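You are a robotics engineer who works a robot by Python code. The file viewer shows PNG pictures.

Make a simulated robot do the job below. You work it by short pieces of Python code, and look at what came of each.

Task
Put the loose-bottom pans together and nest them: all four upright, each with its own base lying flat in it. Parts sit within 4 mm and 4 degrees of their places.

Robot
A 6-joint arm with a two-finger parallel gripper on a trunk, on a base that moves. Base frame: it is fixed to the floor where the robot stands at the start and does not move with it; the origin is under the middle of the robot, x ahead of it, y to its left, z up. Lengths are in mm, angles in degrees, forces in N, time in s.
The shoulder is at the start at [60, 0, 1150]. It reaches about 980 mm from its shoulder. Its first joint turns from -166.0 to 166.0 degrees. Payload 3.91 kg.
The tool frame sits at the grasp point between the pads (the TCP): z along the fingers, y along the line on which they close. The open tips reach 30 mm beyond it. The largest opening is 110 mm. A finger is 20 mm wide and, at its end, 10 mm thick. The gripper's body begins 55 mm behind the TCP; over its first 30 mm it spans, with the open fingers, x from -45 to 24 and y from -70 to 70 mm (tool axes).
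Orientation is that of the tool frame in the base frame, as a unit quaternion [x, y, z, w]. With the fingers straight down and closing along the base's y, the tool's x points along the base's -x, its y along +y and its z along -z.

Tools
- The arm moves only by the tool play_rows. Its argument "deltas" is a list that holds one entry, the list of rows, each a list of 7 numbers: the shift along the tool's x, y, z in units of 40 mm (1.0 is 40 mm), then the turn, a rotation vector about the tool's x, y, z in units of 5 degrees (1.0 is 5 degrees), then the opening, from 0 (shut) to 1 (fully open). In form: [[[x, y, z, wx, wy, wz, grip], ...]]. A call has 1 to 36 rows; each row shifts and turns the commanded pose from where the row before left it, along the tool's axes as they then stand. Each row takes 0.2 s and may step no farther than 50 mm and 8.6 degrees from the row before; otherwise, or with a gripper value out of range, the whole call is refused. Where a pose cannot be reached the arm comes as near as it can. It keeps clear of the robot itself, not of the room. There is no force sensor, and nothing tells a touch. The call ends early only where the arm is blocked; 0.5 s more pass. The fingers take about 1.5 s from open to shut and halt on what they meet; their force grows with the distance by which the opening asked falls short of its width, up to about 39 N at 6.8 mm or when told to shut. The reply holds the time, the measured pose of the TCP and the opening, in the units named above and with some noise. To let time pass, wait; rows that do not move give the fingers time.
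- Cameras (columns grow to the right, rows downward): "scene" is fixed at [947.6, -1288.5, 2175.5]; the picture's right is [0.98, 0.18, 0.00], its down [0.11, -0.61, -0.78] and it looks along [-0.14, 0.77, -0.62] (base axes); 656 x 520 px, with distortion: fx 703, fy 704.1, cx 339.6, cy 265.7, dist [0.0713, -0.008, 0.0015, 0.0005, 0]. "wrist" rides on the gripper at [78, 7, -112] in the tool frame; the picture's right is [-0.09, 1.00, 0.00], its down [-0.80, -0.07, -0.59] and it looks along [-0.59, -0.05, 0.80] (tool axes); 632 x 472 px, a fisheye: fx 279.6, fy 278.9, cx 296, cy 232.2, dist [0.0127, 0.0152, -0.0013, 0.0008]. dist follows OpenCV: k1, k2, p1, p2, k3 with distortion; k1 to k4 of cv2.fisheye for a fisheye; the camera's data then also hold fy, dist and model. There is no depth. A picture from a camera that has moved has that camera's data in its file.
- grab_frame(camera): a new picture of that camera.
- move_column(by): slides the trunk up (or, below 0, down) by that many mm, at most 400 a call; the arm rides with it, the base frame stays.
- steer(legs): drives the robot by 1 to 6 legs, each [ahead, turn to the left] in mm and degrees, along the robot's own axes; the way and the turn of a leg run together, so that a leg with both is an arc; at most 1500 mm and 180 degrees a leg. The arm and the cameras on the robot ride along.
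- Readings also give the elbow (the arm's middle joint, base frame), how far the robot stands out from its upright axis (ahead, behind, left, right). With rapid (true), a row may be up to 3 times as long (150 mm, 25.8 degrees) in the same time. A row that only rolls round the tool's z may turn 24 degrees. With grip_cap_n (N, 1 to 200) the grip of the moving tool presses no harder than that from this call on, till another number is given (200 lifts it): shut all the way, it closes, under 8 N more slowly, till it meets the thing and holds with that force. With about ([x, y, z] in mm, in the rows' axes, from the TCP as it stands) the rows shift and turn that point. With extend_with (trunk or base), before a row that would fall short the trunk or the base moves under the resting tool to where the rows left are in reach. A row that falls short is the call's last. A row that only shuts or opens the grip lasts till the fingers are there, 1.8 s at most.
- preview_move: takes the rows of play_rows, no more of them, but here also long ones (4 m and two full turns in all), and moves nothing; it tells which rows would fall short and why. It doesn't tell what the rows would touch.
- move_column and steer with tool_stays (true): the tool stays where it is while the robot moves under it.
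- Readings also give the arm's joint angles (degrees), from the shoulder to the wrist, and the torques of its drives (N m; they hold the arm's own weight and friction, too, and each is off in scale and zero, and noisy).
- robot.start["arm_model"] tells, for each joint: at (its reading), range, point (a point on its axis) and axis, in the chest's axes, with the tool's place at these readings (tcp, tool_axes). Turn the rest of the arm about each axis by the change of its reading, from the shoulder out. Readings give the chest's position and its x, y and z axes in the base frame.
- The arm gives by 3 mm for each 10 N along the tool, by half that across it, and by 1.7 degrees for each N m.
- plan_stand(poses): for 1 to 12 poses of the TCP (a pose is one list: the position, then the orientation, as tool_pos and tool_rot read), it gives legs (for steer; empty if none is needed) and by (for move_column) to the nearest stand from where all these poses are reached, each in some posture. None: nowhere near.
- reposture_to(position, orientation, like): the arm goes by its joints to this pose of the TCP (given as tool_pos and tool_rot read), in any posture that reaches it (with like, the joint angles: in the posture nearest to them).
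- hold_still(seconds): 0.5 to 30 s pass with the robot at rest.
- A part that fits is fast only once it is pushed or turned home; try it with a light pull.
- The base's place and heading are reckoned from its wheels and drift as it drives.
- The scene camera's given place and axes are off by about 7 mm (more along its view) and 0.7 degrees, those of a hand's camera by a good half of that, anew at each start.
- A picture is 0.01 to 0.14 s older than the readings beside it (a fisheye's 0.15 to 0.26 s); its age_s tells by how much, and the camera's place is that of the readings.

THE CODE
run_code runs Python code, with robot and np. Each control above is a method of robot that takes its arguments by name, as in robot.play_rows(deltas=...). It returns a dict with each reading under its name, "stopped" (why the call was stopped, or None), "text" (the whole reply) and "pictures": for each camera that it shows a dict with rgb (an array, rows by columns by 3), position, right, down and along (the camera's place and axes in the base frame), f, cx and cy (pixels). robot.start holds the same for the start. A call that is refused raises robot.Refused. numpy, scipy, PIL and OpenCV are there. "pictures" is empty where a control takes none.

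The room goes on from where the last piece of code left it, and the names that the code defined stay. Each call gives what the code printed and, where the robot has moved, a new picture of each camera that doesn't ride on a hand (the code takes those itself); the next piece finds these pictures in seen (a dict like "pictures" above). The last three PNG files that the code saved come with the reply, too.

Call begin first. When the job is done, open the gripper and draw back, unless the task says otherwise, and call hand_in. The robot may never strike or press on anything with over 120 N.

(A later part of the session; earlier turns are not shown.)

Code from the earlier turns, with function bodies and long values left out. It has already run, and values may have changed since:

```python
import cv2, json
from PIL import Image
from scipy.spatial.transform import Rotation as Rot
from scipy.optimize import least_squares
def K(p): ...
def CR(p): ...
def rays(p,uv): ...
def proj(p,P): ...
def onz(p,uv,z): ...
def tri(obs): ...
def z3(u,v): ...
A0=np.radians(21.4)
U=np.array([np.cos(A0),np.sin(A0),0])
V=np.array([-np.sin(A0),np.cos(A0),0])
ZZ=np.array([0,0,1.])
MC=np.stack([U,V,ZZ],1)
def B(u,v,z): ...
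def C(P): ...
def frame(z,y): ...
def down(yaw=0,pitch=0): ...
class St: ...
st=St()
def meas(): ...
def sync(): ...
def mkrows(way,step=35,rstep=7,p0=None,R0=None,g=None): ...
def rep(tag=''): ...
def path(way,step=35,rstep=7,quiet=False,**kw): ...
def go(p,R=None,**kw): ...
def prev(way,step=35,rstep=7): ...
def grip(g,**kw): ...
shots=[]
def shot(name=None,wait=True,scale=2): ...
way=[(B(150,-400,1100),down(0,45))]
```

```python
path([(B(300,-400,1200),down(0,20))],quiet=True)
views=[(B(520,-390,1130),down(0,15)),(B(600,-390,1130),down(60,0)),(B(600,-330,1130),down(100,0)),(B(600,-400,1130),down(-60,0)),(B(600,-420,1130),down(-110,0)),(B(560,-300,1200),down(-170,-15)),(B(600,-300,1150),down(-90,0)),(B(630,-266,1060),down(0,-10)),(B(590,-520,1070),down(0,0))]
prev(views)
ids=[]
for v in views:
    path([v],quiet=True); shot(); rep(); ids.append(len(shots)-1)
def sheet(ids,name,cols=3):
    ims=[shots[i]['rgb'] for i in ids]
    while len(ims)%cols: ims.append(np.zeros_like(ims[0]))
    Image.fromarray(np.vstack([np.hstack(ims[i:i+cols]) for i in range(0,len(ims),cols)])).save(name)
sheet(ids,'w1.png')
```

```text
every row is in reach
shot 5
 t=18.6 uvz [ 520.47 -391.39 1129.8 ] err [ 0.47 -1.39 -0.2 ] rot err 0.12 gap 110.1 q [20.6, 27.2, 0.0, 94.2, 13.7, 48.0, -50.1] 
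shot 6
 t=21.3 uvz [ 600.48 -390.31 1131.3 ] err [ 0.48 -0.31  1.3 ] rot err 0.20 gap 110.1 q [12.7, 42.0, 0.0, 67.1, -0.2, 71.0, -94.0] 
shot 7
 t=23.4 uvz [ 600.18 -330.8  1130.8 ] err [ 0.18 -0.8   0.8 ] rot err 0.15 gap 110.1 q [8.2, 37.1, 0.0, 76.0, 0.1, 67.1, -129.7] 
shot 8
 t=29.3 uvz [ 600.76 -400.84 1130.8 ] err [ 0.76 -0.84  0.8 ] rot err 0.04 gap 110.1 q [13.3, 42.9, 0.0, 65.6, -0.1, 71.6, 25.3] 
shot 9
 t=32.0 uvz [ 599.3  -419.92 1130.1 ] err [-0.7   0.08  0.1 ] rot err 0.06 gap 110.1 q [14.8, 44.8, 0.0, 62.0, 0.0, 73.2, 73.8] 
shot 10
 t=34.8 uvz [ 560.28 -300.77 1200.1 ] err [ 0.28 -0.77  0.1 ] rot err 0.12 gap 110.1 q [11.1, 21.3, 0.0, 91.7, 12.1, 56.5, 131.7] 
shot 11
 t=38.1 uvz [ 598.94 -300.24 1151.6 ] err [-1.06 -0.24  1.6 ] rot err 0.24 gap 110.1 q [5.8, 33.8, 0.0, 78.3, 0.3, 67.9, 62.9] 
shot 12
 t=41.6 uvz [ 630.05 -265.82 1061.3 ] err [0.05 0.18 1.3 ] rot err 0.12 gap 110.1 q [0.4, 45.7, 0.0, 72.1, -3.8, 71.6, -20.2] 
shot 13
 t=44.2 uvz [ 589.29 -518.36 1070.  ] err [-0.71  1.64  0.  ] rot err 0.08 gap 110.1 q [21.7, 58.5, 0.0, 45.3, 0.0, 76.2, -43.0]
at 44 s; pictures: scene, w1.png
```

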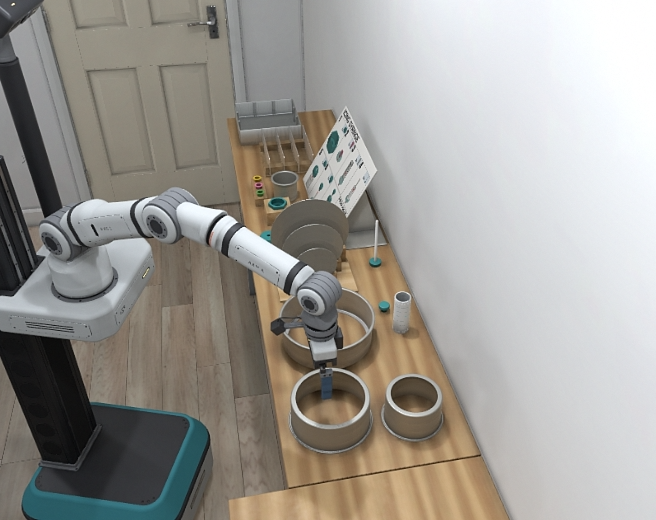

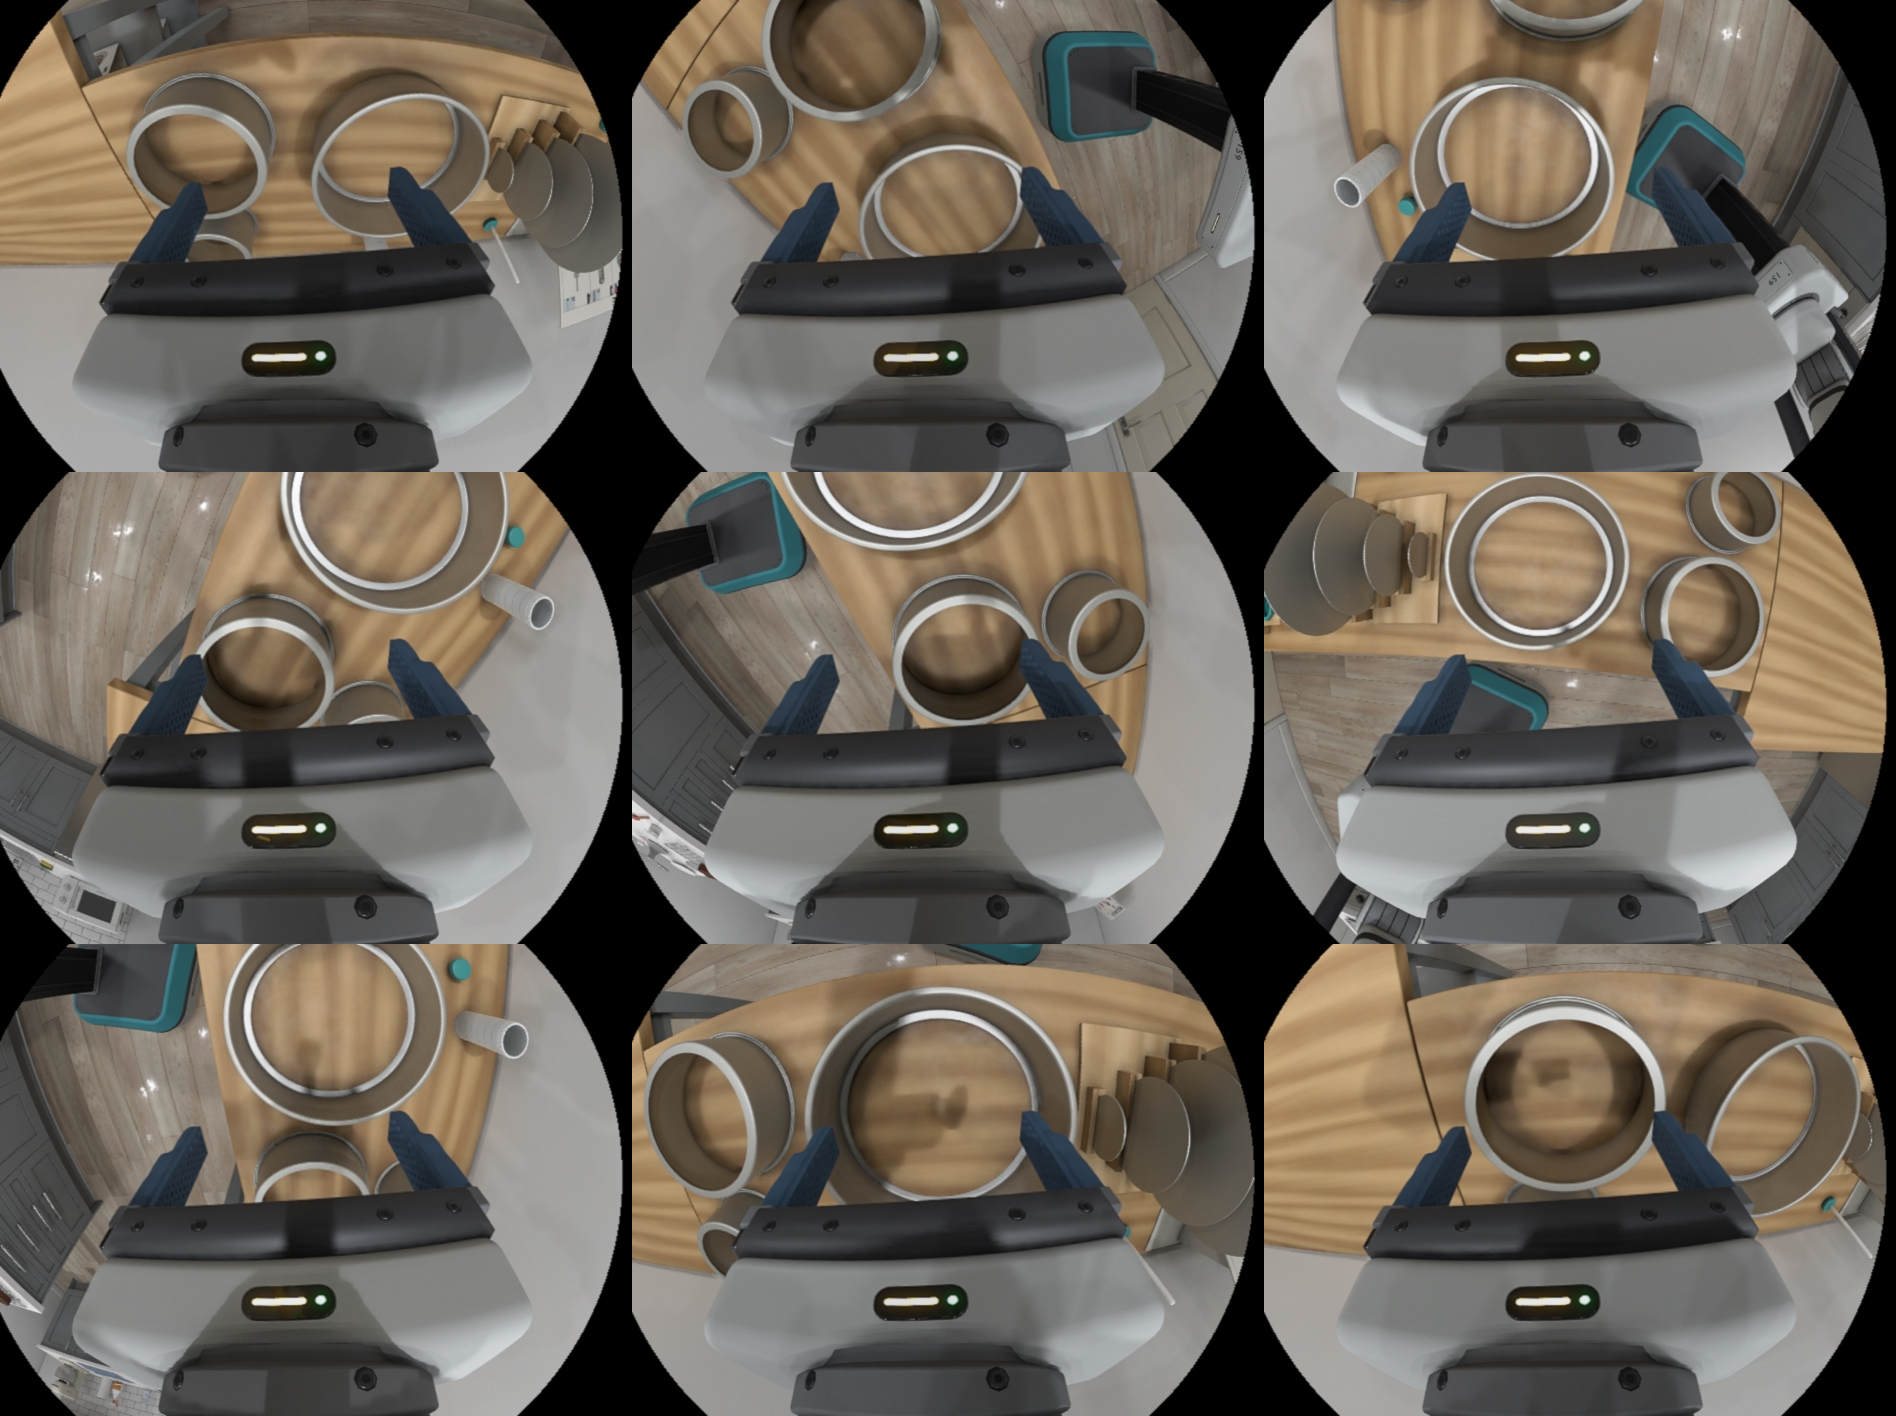

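```python
from scipy.ndimage import map_coordinates, gaussian_filter
def mkmask(fingers=True):
    m=np.zeros((944,1264),np.uint8); cv2.circle(m,(592,464),640,1,-1)
    if fingers:
        for poly in ([(368,362),(404,360),(419,418),(374,527),(250,527),(314,418),(343,403)],[(776,333),(814,330),(847,372),(871,378),(950,485),(826,497),(773,390)]): cv2.fillPoly(m,[np.array(poly)],0)
    cv2.fillPoly(m,[np.array([(232,520),(600,508),(957,481),(985,520),(1070,740),(1000,944),(200,944),(140,760),(195,600)])],0)
    return cv2.erode(m[::2,::2],np.ones((5,5),np.uint8))>0
MASK=mkmask(); MASK0=mkmask(False)
cal=np.zeros(6)
def cam(w,c=None,dp=None):
    if w['model']!='fisheye': return w
    c=cal if c is None else c; q=dict(w); Rc=CR(w); u_,_,vt=np.linalg.svd(Rc); Rc=u_@vt
    q['position']=w['position']+Rc@c[:3]; R2=Rc@Rot.from_rotvec(np.radians(c[3:])).as_matrix()
    if dp is not None:
        q['position']=q['position']+dp[:3]; R2=Rot.from_rotvec(np.radians(dp[3:])).as_matrix()@R2
    q['right'],q['down'],q['along']=R2.T; return q
def circ(c,r,n=(0,0,1),N=120,ph=None):
    "c in counter coords -> base points"
    n=np.array(n,float); n/=np.linalg.norm(n); a=np.cross([0,1,0] if abs(n[1])<.9 else [0,0,1],n); a/=np.linalg.norm(a); b=np.cross(n,a)
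    t=np.linspace(0,2*np.pi,N,endpoint=False) if ph is None else ph
    return (np.array(c)+r*(np.outer(np.cos(t),a)+np.outer(np.sin(t),b)))@MC.T
def chan(w):
    if 'ch' not in w: w['ch']=gaussian_filter(np.log(w['rgb'][...,2].astype(float)+25),0.6)
    return w['ch']
def edges(w,q,c,r,pol,rng=4,n=(0,0,1),N=120,thr=0.05,mask=None,ch=None):
    "pol=+1: brighter outside"
    mask=MASK if mask is None else mask
    ph=np.linspace(0,2*np.pi,N,endpoint=False)
    a=proj(q,circ(c,r,n,ph=ph)); t=proj(q,circ(c,r,n,ph=ph+.01))-a; o=proj(q,circ(c,r+1,n,ph=ph))-a
    nn=np.c_[t[:,1],-t[:,0]]; nn/=np.linalg.norm(nn,axis=1)[:,None]; nn*=np.sign((nn*o).sum(1))[:,None]
    s=np.arange(-rng-1,rng+1.01,.25); P=a[:,None]+nn[:,None]*s[None,:,None]
    I=map_coordinates(chan(w) if ch is None else ch,[P[...,1],P[...,0]],order=3,mode='nearest')
    G=(I[:,4:]-I[:,:-4]); G=np.abs(G) if pol==0 else G*pol; ss=s[2:-2]
    k=G.argmax(1); ok=(k>0)&(k<len(ss)-1)&(G.max(1)>thr)
    k=np.clip(k,1,len(ss)-2); i=np.arange(N); d=(G[i,k-1]-G[i,k+1])/(2*(G[i,k-1]-2*G[i,k]+G[i,k+1])-1e-12)
    e=a+nn*(ss[k]+.25*np.clip(d,-1,1))[:,None]
    H,W_=w['rgb'].shape[:2]
    ok&=(e[:,0]>3)&(e[:,0]<W_-4)&(e[:,1]>3)&(e[:,1]<H-4)
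    if w['model']=='fisheye':
        ok&=mask[np.clip(e[:,1].round().astype(int),0,H-1),np.clip(e[:,0].round().astype(int),0,W_-1)]
    return ph[ok],e[ok],nn[ok]
def overlay(w,curves,scale=2,pts=None,crop=None):
    q=cam(w); H,W_=w['rgb'].shape[:2]; im=cv2.resize(w['rgb'],(W_*scale,H*scale),interpolation=cv2.INTER_CUBIC)
    cols=[(255,0,0),(0,255,0),(0,128,255),(255,255,0),(255,0,255),(0,255,255)]
    for j,P in enumerate(curves):
        for x,y in (proj(q,P)+.5)*scale-.5:
            if abs(x)<1e4 and abs(y)<1e4: cv2.circle(im,(int(round(x)),int(round(y))),1,cols[j%6],-1)
    if crop: im=im[crop[1]*scale:crop[3]*scale,crop[0]*scale:crop[2]*scale]
    return im
def h2(uv): return (np.array(uv,float)+.5)/2-.5
def fitc(P):
    A=np.c_[2*P[:,:2],np.ones(len(P))]; s=np.linalg.lstsq(A,(P[:,:2]**2).sum(1),rcond=None)[0]; return s[:2],np.sqrt(s[2]+s[0]**2+s[1]**2)
for z in (890,900,910):
    print(z,fitc(C(onz(shots[1],h2([(451,295),(780,295),(615,143),(612,450)]),z))), fitc(C(onz(shots[10],np.array([(1475,565),(1608,565),(1541,501),(1541,629)])-(1264,472),z))))
for z in (970,980,990):
    print(z,fitc(C(onz(shots[1],h2([(384,330),(853,320),(615,113)]),z))), fitc(C(onz(shots[10],np.array([(1446,560),(1629,560),(1537,649)])-(1264,472),z))))
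    print(' B',fitc(C(onz(shots[2],h2([(418,285),(779,285),(598,118),(603,444)]),z))), fitc(C(onz(shots[1],h2([(67,305),(298,370),(145,205),(215,473)]),z))))
    print(' C',fitc(C(onz(shots[6],np.array([(683,120),(761,130),(716,80),(728,177)])-(632,0),z))), fitc(C(onz(shots[9],np.array([(1069,637),(1148,628),(1115,589),(1104,680)])-(632,472),z))))
```

```text
890 (array([ 646.15, -255.66]), np.float64(102.27659640062704)) (array([ 659.87, -252.73]), np.float64(102.60677354273379))
900 (array([ 642.35, -255.78]), np.float64(99.10621213526439)) (array([ 658.69, -253.77]), np.float64(100.26361817523677))
910 (array([ 638.55, -255.9 ]), np.float64(95.93582786989981)) (array([ 657.5 , -254.82]), np.float64(97.92046280773882))
970 (array([ 642.92, -256.08]), np.float64(116.88896844942829)) (array([ 657.38, -253.38]), np.float64(117.58620409631757))
 B (array([ 601.58, -515.08]), np.float64(84.32246965616973)) (array([ 601.31, -506.28]), np.float64(85.66828987917731))
 C (array([ 782.11, -548.35]), np.float64(59.92138913801204)) (array([ 785.91, -535.75]), np.float64(59.58150240927772))
980 (array([ 638.  , -256.22]), np.float64(112.07079167904762)) (array([ 656.  , -254.64]), np.float64(114.3007555325754))
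 B (array([ 596.92, -514.93]), np.float64(80.74948365378991)) (array([ 598.11, -496.11]), np.float64(82.13703308283874))
 C (array([ 773.72, -544.89]), np.float64(57.706999295509576)) (array([ 780.29, -528.92]), np.float64(57.39502525665045))
990 (array([ 633.08, -256.36]), np.float64(107.25261490866698)) (array([ 654.62, -255.91]), np.float64(111.01530696883431))
 B (array([ 592.27, -514.79]), np.float64(77.17649765141077)) (array([ 594.91, -485.93]), np.float64(78.6057762864959))
 C (array([ 765.33, -541.44]), np.float64(55.49260945300966)) (array([ 774.67, -522.09]), np.float64(55.20854810402359))
at 44 s; pictures: none, as the robot has not moved
```

```python
hand=[('Al',1,h2([(451,295),(780,295),(615,143),(612,450)])),('Al',10,np.array([(1475,565),(1608,565),(1541,501),(1541,629)])-(1264,472)),
('Al',11,np.array([(252,1015),(408,1015),(330,1090)])-(0,944)),('Al',7,np.array([(1444,158),(1592,158),(1516,86),(1516,224)])-(1264,0)),
('Ar',1,h2([(384,330),(853,320),(615,113)])),('Ar',10,np.array([(1446,560),(1629,560),(1537,649)])-(1264,472)),('Ar',11,np.array([(224,1020),(445,1020),(335,1125)])-(0,944)),
('Bo',2,h2([(418,285),(779,285),(598,118),(603,444)])),('Bo',1,h2([(67,305),(298,370),(145,205),(215,473)])),('Bo',9,np.array([(894,660),(960,594),(965,727)])-(632,472)),('Bo',5,np.array([(128,155),(267,170),(190,105)])),('Bo',10,np.array([(1659,612),(1764,615),(1713,557),(1715,677)])-(1264,472)),
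('Co',6,np.array([(683,120),(761,130),(716,80),(728,177)])-(632,0)),('Co',9,np.array([(1069,637),(1148,628),(1115,589),(1104,680)])-(632,472))]
nm=['Al','Ar','Bo','Co']
x0=np.r_[np.zeros(6),650,-255,885,104, 650,-255,960,120, 605,-515,960,88, 790,-550,960,62]
def res(x):
    o=[]
    for n,i,uv in hand:
        c=x[6+4*nm.index(n):][:4]; P=C(onz(cam(shots[i],x[:6]),uv,c[2])); o+=list(np.hypot(P[:,0]-c[0],P[:,1]-c[1])-c[3])
    return np.r_[o,x[:3]/4,x[3:6]/.4]
s=least_squares(res,x0); print(s.x[:6]); print(s.x[6:].reshape(-1,4)); print(res(s.x))
```

```text
[-1.49 11.41 -7.44  0.23  0.54 -0.07]
[[ 653.89 -253.95  892.46  105.01]
 [ 651.01 -254.89  973.26  120.47]
 [ 609.23 -514.6   971.99   88.17]
 [ 793.86 -547.44  969.93   62.45]]
[ 0.5   0.31  1.06 -0.29 -1.25  0.69  0.56 -1.52 -0.07 -1.13 -0.82  0.63  0.33 -0.05  1.05  0.85  0.87  0.67 -0.49 -0.3  -1.51  0.16 -0.29  0.04  0.06  0.16
 -0.12 -0.4   0.28  0.62 -0.14  0.3  -1.99 -0.6   3.37 -0.84 -0.52  0.32  2.73 -1.35 -0.85 -1.01 -0.58  0.06 -0.22 -0.46 -0.6  -0.03  0.84  0.98 -0.37  2.85
 -1.86  0.58  1.36 -0.17]
at 44 s; pictures: none, as the robot has not moved
```

```python
cal=s.x[:6].copy()
circles={'Ali':([653.9,-254,892.5,105],+1),'Alo':([653.9,-254,892.5,114],-1),'Aro':([651,-255,973,120.5],-1),'Ari':([651,-255,973,115],+1),
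 'Bo':([609.2,-514.6,972,88.2],-1),'Bi':([609.2,-514.6,972,78],+1),'Co':([793.9,-547.4,970,62.5],-1),'Ci':([793.9,-547.4,970,52],+1)}
vid=[0,1,2,3,5,6,7,8,9,10,11,12,13]
names=list(circles); X=np.array([circles[n][0] for n in names],float); DP=np.zeros((len(vid),6))
for it,rng in enumerate((4,3,2,1.5,1.5)):
    obs=[]
    for a,i in enumerate(vid):
        q=cam(shots[i],cal,DP[a])
        for j,n in enumerate(names):
            ph,e,nn=edges(shots[i],q,X[j,:3],X[j,3],circles[n][1],rng,N=90,thr=0.1)
            if len(ph)>8: obs.append((a,i,j,ph,e,nn))
    def unpack(x):
        c=x[:6]; cen=x[6:12].reshape(3,2); zr=x[12:28].reshape(8,2); dp=x[28:].reshape(-1,6)
        return c,np.c_[cen[[0,0,0,0,1,1,2,2]],zr],dp
    def res(x):
        c,Y,dp=unpack(x); qs=[cam(shots[i],c,dp[a]) for a,i in enumerate(vid)]; o=[]
        for a,i,j,ph,e,nn in obs: 
            d=((proj(qs[a],circ(Y[j,:3],Y[j,3],ph=ph))-e)*nn).sum(1); o.append(np.sign(d)*np.sqrt(np.log1p((d/.4)**2))*.4)
        return np.r_[np.concatenate(o),(dp/np.r_[.6,.6,.6,.12,.12,.12]).ravel(),c[:3]/8,c[3:]/.6]
    x0=np.r_[cal,X[[0,4,6],:2].ravel(),X[:,2:].ravel(),DP.ravel()]
    s=least_squares(res,x0,max_nfev=8,x_scale='jac'); cal,X,DP=unpack(s.x); print(it,cal,s.cost,len(s.fun))
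for n,x in zip(names,X): print(n,x)
print(DP)
cv=[circ(x[:3],x[3],N=60) for x in X]
Image.fromarray(np.vstack([np.hstack([overlay(shots[i],cv,crop=(0,0,632,280)) for i in r]) for r in ((1,2),(9,10))])).save('w1.png')
```

```text
0 [-0.73  4.27 -2.34 -0.38  0.53 -0.06] 240.47785012987558 5592
1 [-0.73  4.21 -2.26 -0.38  0.53 -0.07] 218.84009012196555 5554
2 [-0.73  4.19 -2.25 -0.38  0.53 -0.07] 191.5454509405472 5480
3 [-0.74  4.21 -2.27 -0.39  0.53 -0.07] 169.2179964625078 5402
4 [-0.74  4.21 -2.28 -0.39  0.53 -0.07] 169.00211895361718 5402
Ali [ 651.69 -255.    892.27  102.83]
Alo [ 651.69 -255.    893.77  112.17]
Aro [ 651.69 -255.    963.98  121.63]
Ari [ 651.69 -255.    963.65  115.48]
Bo [ 609.08 -514.73  964.7    88.05]
Bi [ 609.08 -514.73  965.62   77.33]
Co [ 793.73 -545.5   964.28   63.  ]
Ci [ 793.73 -545.5   965.74   51.84]
[[-0.21  0.04  0.04 -0.05  0.14  0.01]
 [ 0.42  0.1  -0.4  -0.02 -0.01 -0.01]
 [ 0.11 -0.2  -0.77 -0.09 -0.01 -0.03]
 [ 0.01  0.    0.04 -0.05 -0.05  0.05]
 [ 0.43 -0.01 -0.91  0.02  0.09 -0.07]
 [ 0.23  0.47  1.19  0.15  0.01 -0.  ]
 [-0.35 -0.    0.16 -0.01  0.17  0.05]
 [-0.2  -0.07 -0.   -0.02  0.08 -0.  ]
 [-0.04  0.47 -0.3   0.09  0.1  -0.03]
 [-0.22 -0.54  0.6  -0.13  0.07 -0.07]
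 [ 0.28  0.23 -0.11 -0.    0.02  0.1 ]
 [ 0.16 -0.45  0.27 -0.09  0.02  0.05]
 [-0.62 -0.05  0.18  0.09 -0.   -0.05]]
at 44 s; pictures: none, as the robot has not moved
```

View /workdir/runs/start0/w1.png

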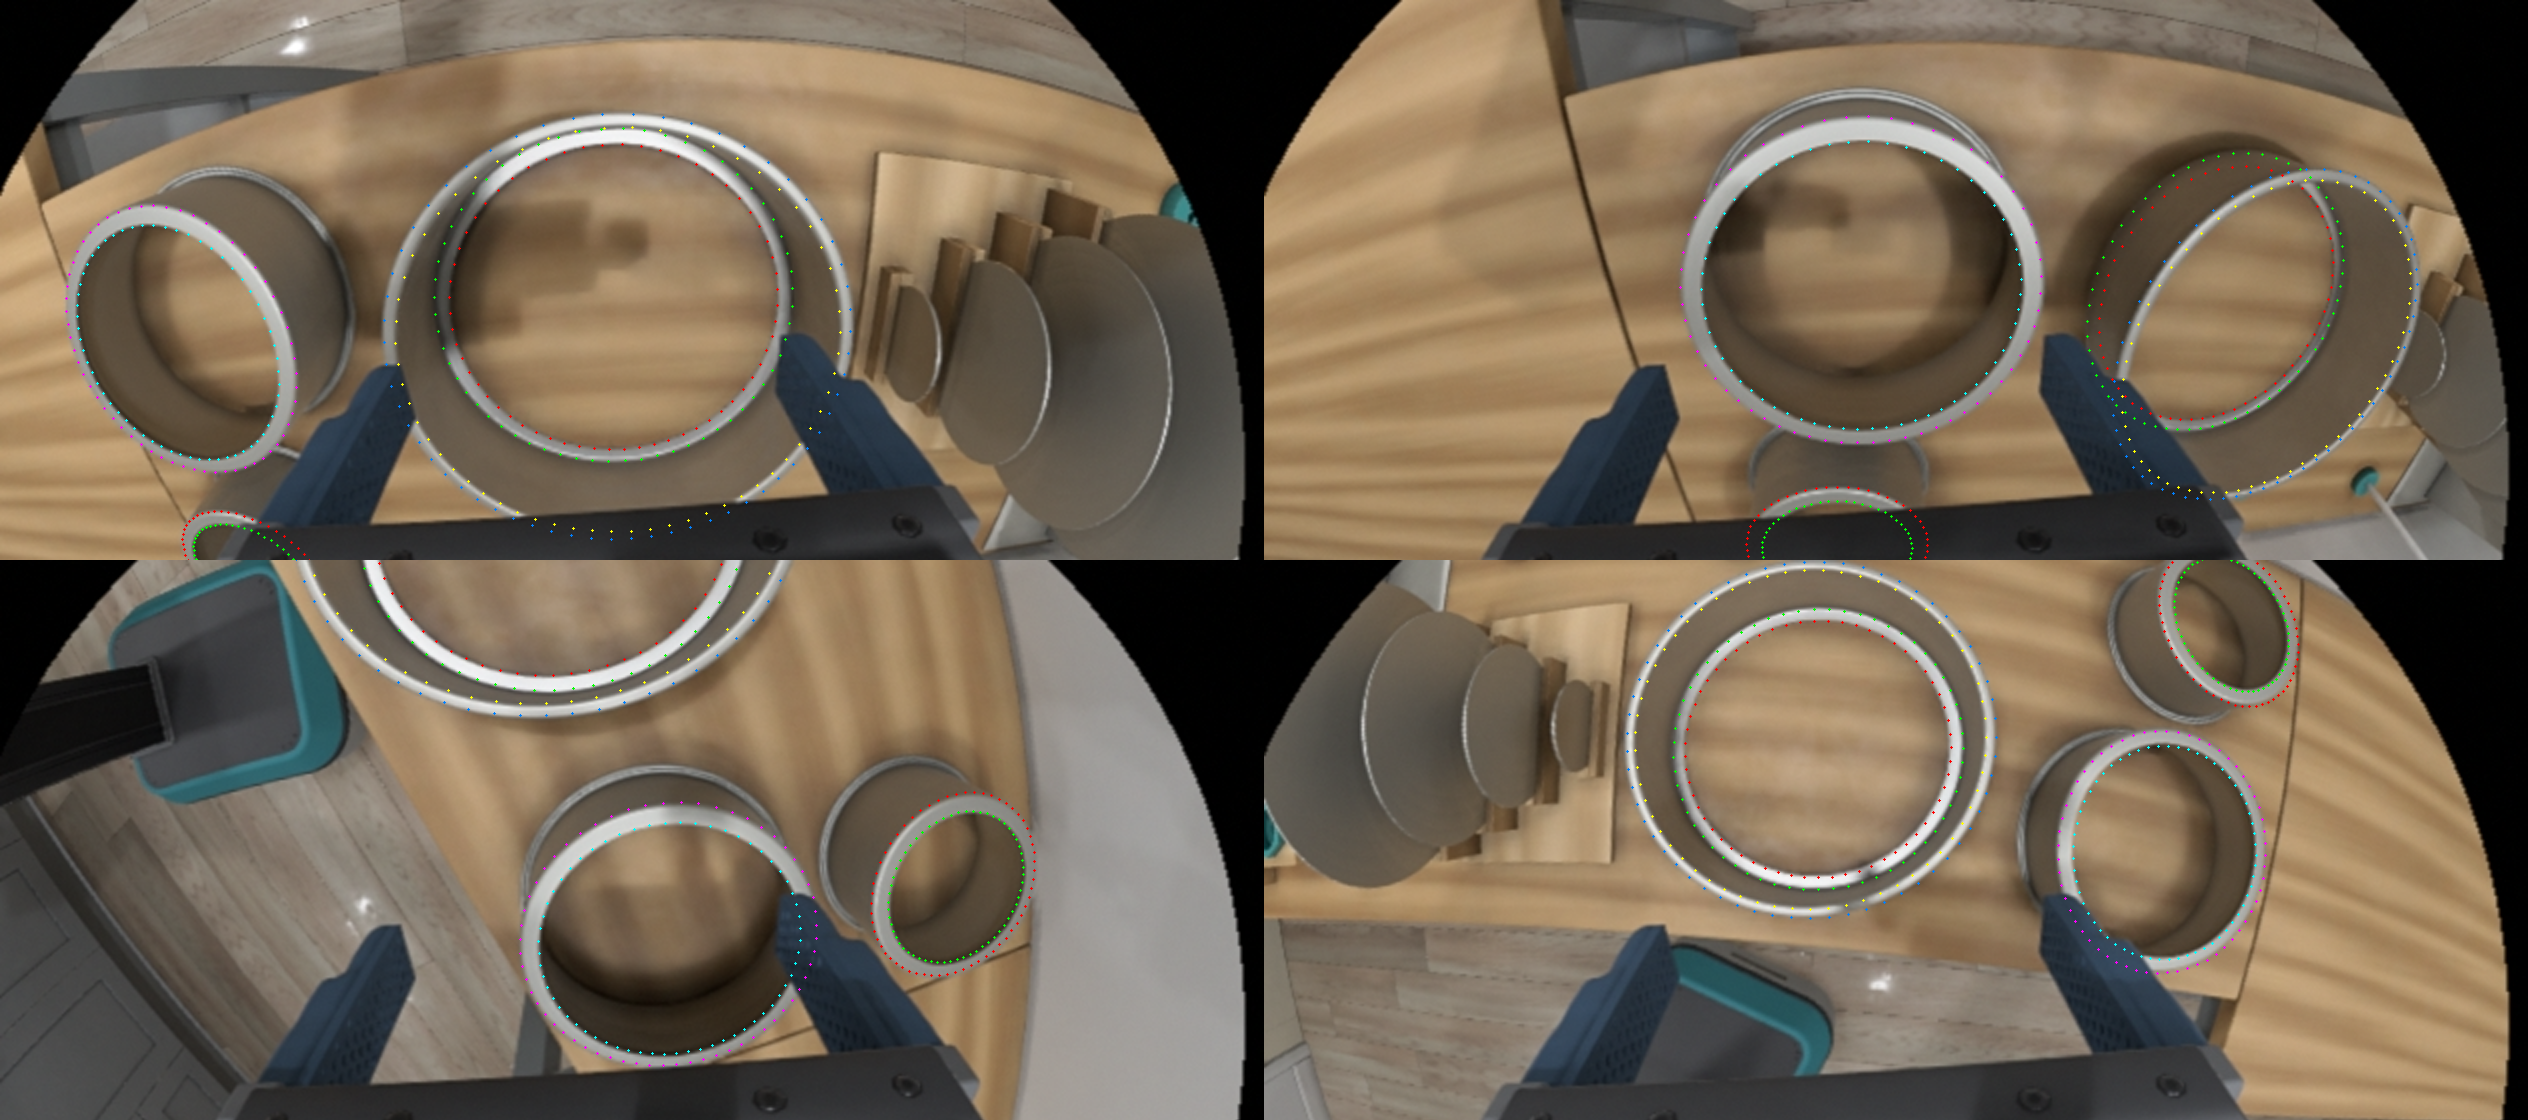

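```python
RA=np.array([651.7,-255.0]); RB=np.array([609.1,-514.7]); RC=np.array([793.7,-545.5])
views=[(B(600,-300,1150),down(0,0)),(B(620,-150,1100),down(90,0)),(B(620,-130,1200),down(60,0)),(B(600,-60,1200),down(0,0)),(B(600,20,1200),down(0,0)),(B(520,100,1220),down(0,10)),(B(540,400,1200),down(0,0)),(B(560,420,1100),down(0,0))]
prev(views)
ids=[]
for k,v in enumerate(views):
    path([v],quiet=True)
    if k: shot(); rep(); ids.append(len(shots)-1)
print(ids)
def sheet2(ids,name,cols=2,curves=[],crop=(0,0,632,290),scale=2):
    ims=[overlay(shots[i],curves,scale=scale,crop=crop) for i in ids]
    while len(ims)%cols: ims.append(np.zeros_like(ims[0]))
    Image.fromarray(np.vstack([np.hstack(ims[i:i+cols]) for i in range(0,len(ims),cols)])).save(name)
sheet2(ids[:3],'w1.png',1); sheet2(ids[3:],'w2.png',1)
```

```text
every row is in reach
shot 14
 t=49.5 uvz [ 619.99 -150.07 1101.3 ] err [-0.01 -0.07  1.3 ] rot err 0.24 gap 110.1 q [-8.7, 31.9, 0.0, 89.8, -0.2, 58.3, -102.5] 
shot 15
 t=51.6 uvz [ 621.07 -131.69 1201.3 ] err [ 1.07 -1.69  1.3 ] rot err 0.36 gap 110.1 q [-10.5, 26.5, 0.0, 82.5, -0.2, 71.0, -71.0] 
shot 16
 t=54.3 uvz [ 599.31  -60.87 1201.1 ] err [-0.69 -0.87  1.1 ] rot err 0.24 gap 110.1 q [-17.4, 22.2, 0.0, 89.1, -0.2, 68.6, -3.8] 
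shot 17
 t=56.0 uvz [ 600.58   19.94 1200.2 ] err [ 0.58 -0.06  0.2 ] rot err 0.23 gap 110.1 q [-25.9, 22.5, 0.0, 88.8, -0.2, 68.7, 4.6] 
shot 18
 t=57.9 uvz [ 521.35   98.14 1220.3 ] err [ 1.35 -1.86  0.3 ] rot err 0.29 gap 110.1 q [-37.1, 7.8, 0.0, 106.5, -3.4, 55.9, 17.6] 
shot 19
 t=60.7 uvz [ 542.55  399.16 1201.  ] err [ 2.55 -0.84  1.  ] rot err 0.20 gap 110.1 q [-62.4, 37.3, 0.0, 64.6, -0.1, 78.2, 41.1] 
shot 20
 t=62.3 uvz [ 560.28  418.09 1101.3 ] err [ 0.28 -1.91  1.3 ] rot err 0.08 gap 110.1 q [-62.4, 45.2, 0.0, 65.9, -0.1, 68.9, 41.2] 
[14, 15, 16, 17, 18, 19, 20]
at 62 s; pictures: scene, w1.png
```

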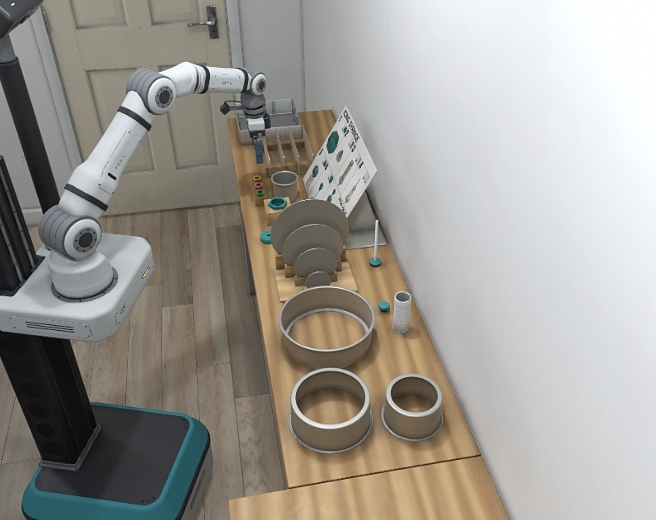

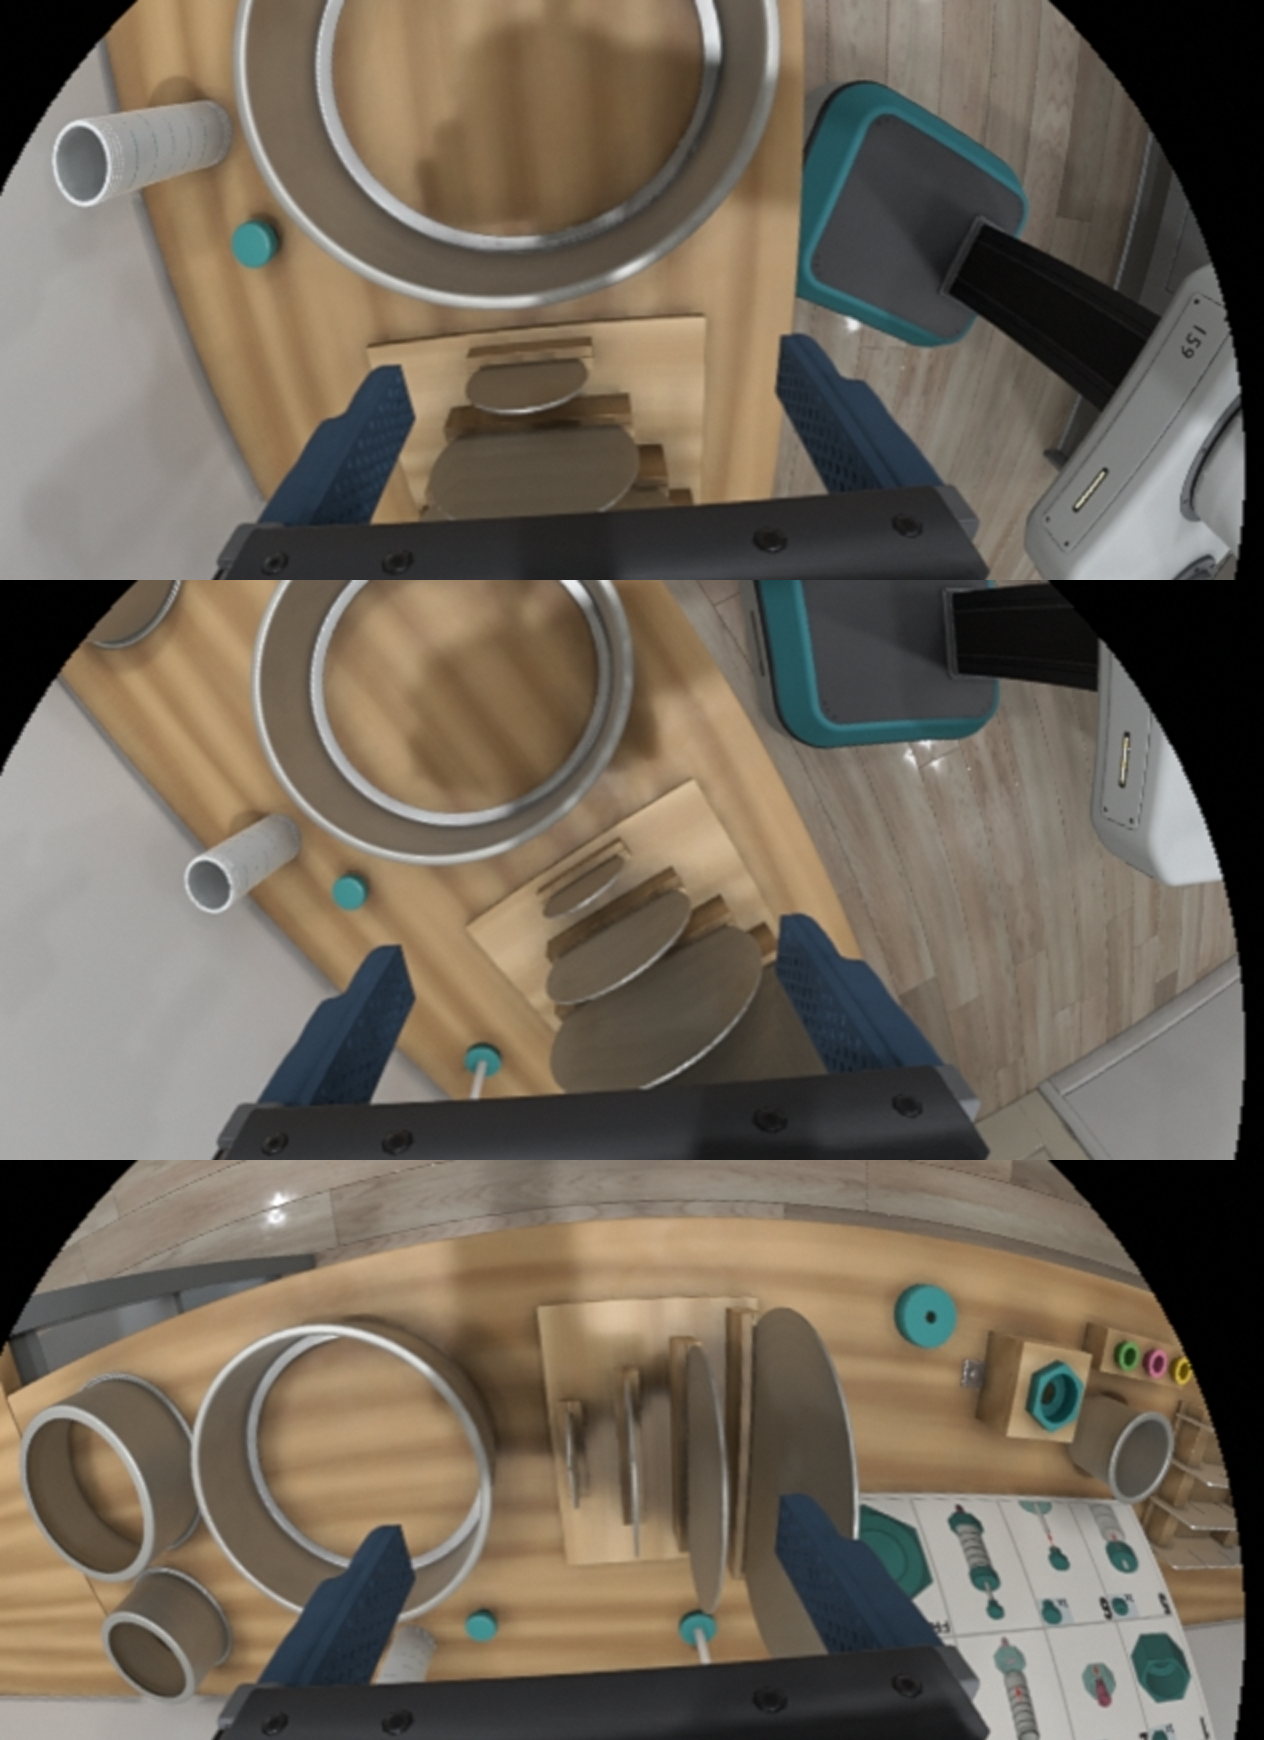

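```python
sheet2([17,18],'w1.png',1); sheet2([19,20],'w2.png',1)
```

```text
at 62 s; pictures: w1.png, w2.png
```

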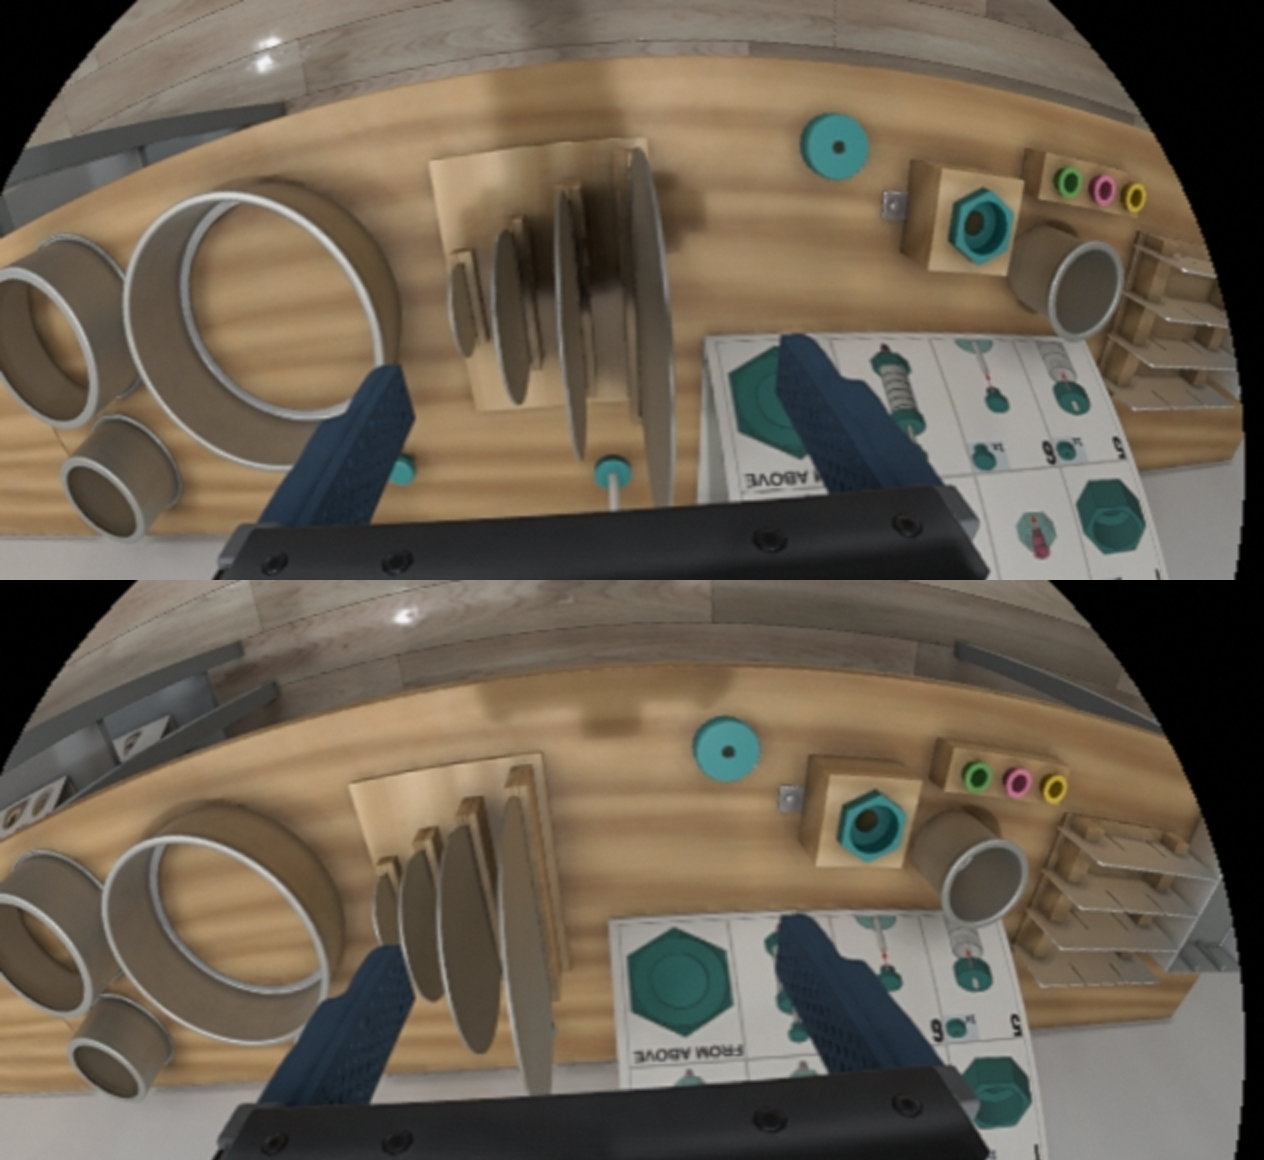

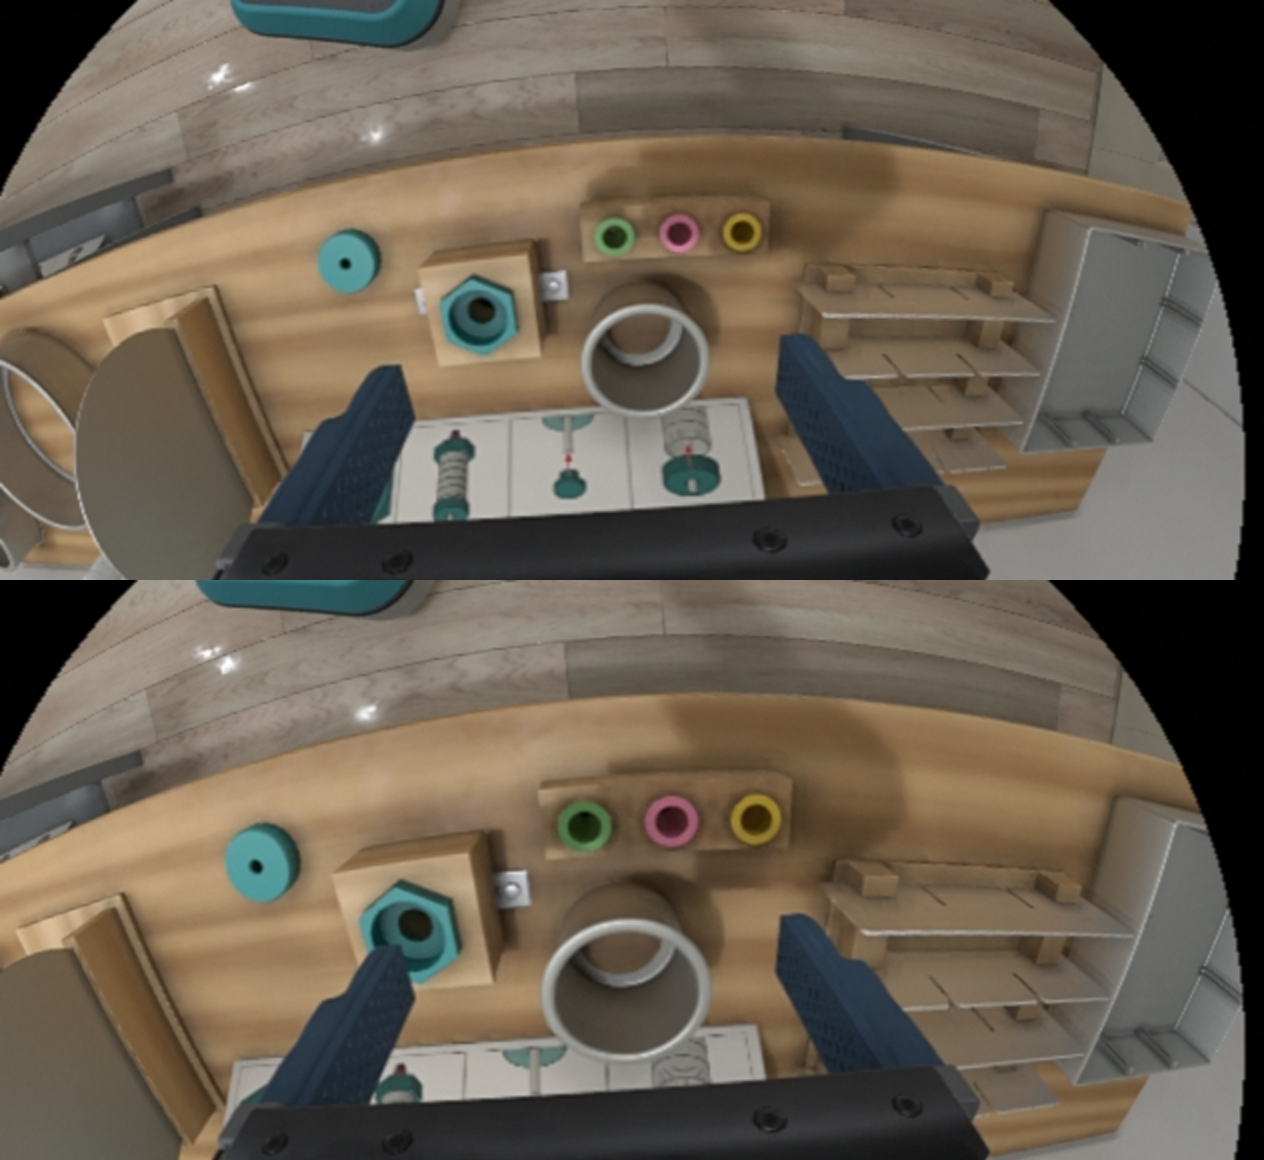

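```python
def raycirc(w,uv,c,r,n):
    "signed miss distance (mm) between rays and a 3D circle, in pixels"
    P=proj(cam(w),circ(c,r,n,N=720)); d=np.linalg.norm(P[None]-np.array(uv)[:,None],axis=2); k=d.argmin(1)
    t=P[(k+1)%720]-P[k-1]; t/=np.linalg.norm(t,axis=1)[:,None]+1e-9; e=np.array(uv)-P[k]
    return e[:,0]*t[:,1]-e[:,1]*t[:,0]
dpts={'D':[(1,h2([(941,350),(918,403),(890,365),(912,287),(930,305)])),(14,h2([(466,385),(588,372),(520,414),(560,404),(485,407)])),(17,h2([(468,357),(448,300),(460,263)]))],
'C':[(1,h2([(1051,360),(992,465),(945,400),(990,261),(1030,295)])),(14,h2([(428,485),(639,465),(600,510)])),(15,h2(np.array([(546,985),(570,1003),(691,905),(640,975)])-(0,580))),(17,h2([(518,404),(493,300),(507,230)]))],
'B':[(1,h2([(1172,385),(1085,530),(1060,237),(1135,290),(1140,497)])),(15,h2(np.array([(551,1055),(762,965),(710,1050)])-(0,580))),(17,h2([(579,461),(555,280),(563,192)])),(18,h2(np.array([(480,1054),(438,925),(462,826)])-(0,580)))],
'A':[(1,h2([(1160,591),(1145,214),(1090,565)])),(16,h2(np.array([(780,1307),(857,1500),(835,1385)])-(0,1160))),(18,h2(np.array([(513,797),(500,930),(553,1020)])-(0,580))),(19,h2([(75,470),(150,328),(100,375),(110,565)]))]}
init={'D':(650,-85,935,35),'C':(650,-40,960,60),'B':(650,5,985,86),'A':(650,55,1010,111)}
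disc={}
for k in 'ABCD':
    f=lambda x: np.concatenate([raycirc(shots[i],uv,x[:3],x[3],(x[4],1,x[5])) for i,uv in dpts[k]])
    s=least_squares(f,np.r_[init[k],0,0],loss='soft_l1',x_scale=[1,1,1,1,.01,.01]); disc[k]=s.x; print(k,s.x[:4],np.degrees(s.x[4:]),np.abs(s.fun).max())
def fitring(ws,c,specs,rngs=(4,2.5,1.5),fitz=False,tilt=False,mask=None,thr=0.1,verbose=True):
    "specs: (dz,r,pol) along the axis from c"
    x=np.r_[c,0,0] if len(c)==3 else np.array(c,float)
    free=[0,1]+([2] if fitz else [])+([3,4] if tilt else [])
    qs=[cam(w) for w in ws]
    def geo(x,dz): n=np.array([x[3],x[4],1]); n/=np.linalg.norm(n); return x[:3]+n*dz,n
    for rng in rngs:
        obs=[]
        for w,q in zip(ws,qs):
            for dz,r,pol in specs:
                cc,n=geo(x,dz); ph,e,nn=edges(w,q,cc,r,pol,rng,n=n,thr=thr,mask=mask)
                if len(ph)>3: obs.append((q,dz,r,ph,e,nn))
        def f(y):
            z=x.copy(); z[free]=y; o=[]
            for q,dz,r,ph,e,nn in obs:
                cc,n=geo(z,dz); o.append(((proj(q,circ(cc,r,n,ph=ph))-e)*nn).sum(1))
            return np.concatenate(o)
        s=least_squares(f,x[free],loss='cauchy',f_scale=.5,x_scale=np.array([1,1,1,.01,.01])[free]); x[free]=s.x
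    if verbose: print('ring',x[:3],'tilt',np.degrees(x[3:]),'n',len(s.fun),'med',np.median(np.abs(s.fun)).round(2))
    return x
print(fitc(C(onz(cam(shots[20]),h2(np.array([(542,992),(711,988),(625,918),(628,1063)])-(0,580)),964))))
print(fitc(C(onz(cam(shots[19]),h2(np.array([(582,362),(710,358),(645,303),(645,417)])),964))))
print('edge',C(onz(cam(shots[1]),h2([(44,205),(380,74),(650,38),(900,58),(1130,110)]),890)))
print(C(onz(cam(shots[2]),h2([(302,97),(480,57),(700,42),(900,58),(1130,113)]),890)))
print(C(onz(cam(shots[20]),h2(np.array([(150,785),(400,718),(700,693),(1000,724)])-(0,580)),890)))
print('back',C(onz(cam(shots[14]),h2([(120,105),(165,270),(250,480)]),890)))
print('right table corner',C(onz(cam(shots[3]),h2([(568,289),(673,343)]),890)))
print('rack',C(onz(cam(shots[16]),h2(np.array([(538,1307),(758,1297),(568,1564)])-(0,1160)),898)))
print('barrel top',tri([(cam(shots[14]),h2((83,162))),(cam(shots[15]),h2((210,884-580))),(cam(shots[8]),np.array([541,612-472.]))])[0]@MC)
print('knob',tri([(cam(shots[14]),h2((251,244))),(cam(shots[15]),h2((349,893-580))),(cam(shots[8]),np.array([517,537-472.]))])[0]@MC)
print('plunger top',tri([(cam(shots[2]),h2((1177,586))),(cam(shots[5]),np.array([518,282.]))])[0]@MC)
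cv=[circ(x[:3],x[3],(x[4],1,x[5]),N=80) for x in disc.values()]
sheet2([1,15,17,18],'w1.png',2,cv,crop=(150,0,632,300))
```

```text
A [ 662.7    48.82 1008.82  111.93] [-0.72 -1.11] 2.9876571594970938
B [661.41   4.22 986.94  86.36] [-0.11  0.98] 4.547428969445169
C [661.43 -36.6  960.59  60.85] [-0.37  1.86] 3.0152989614622143
D [660.81 -77.74 937.48  35.33] [0.51 1.94] 1.2788555789150275
(array([644.44, 429.97]), np.float64(45.47252080074009))
(array([642.28, 431.  ]), np.float64(45.1800298258495))
edge [[ 490.5  -667.09  890.  ]
 [ 489.4  -373.09  890.  ]
 [ 489.7  -224.84  890.  ]
 [ 493.02  -78.54  890.  ]
 [ 491.09  123.27  890.  ]]
[[ 489.17 -669.56  890.  ]
 [ 489.36 -565.5   890.  ]
 [ 490.22 -450.5   890.  ]
 [ 490.35 -333.57  890.  ]
 [ 489.8  -134.87  890.  ]]
[[484.78 126.05 890.  ]
 [490.05 315.97 890.  ]
 [494.61 483.96 890.  ]
 [498.67 684.73 890.  ]]
back [[ 913.19 -300.    890.  ]
 [ 916.91 -178.3   890.  ]
 [ 922.04   10.05  890.  ]]
right table corner [[ 361.78 -669.28  890.  ]
 [ 484.64 -667.47  890.  ]]
rack [[552.78 -94.   898.  ]
 [552.85  64.14 898.  ]
 [769.63 -94.58 898.  ]]
barrel top [ 844.79 -258.23 1000.76]
knob [ 820.9  -181.68  913.14]
plunger top [ 849.6    24.59 1045.72]
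at 62 s; pictures: w1.png
```

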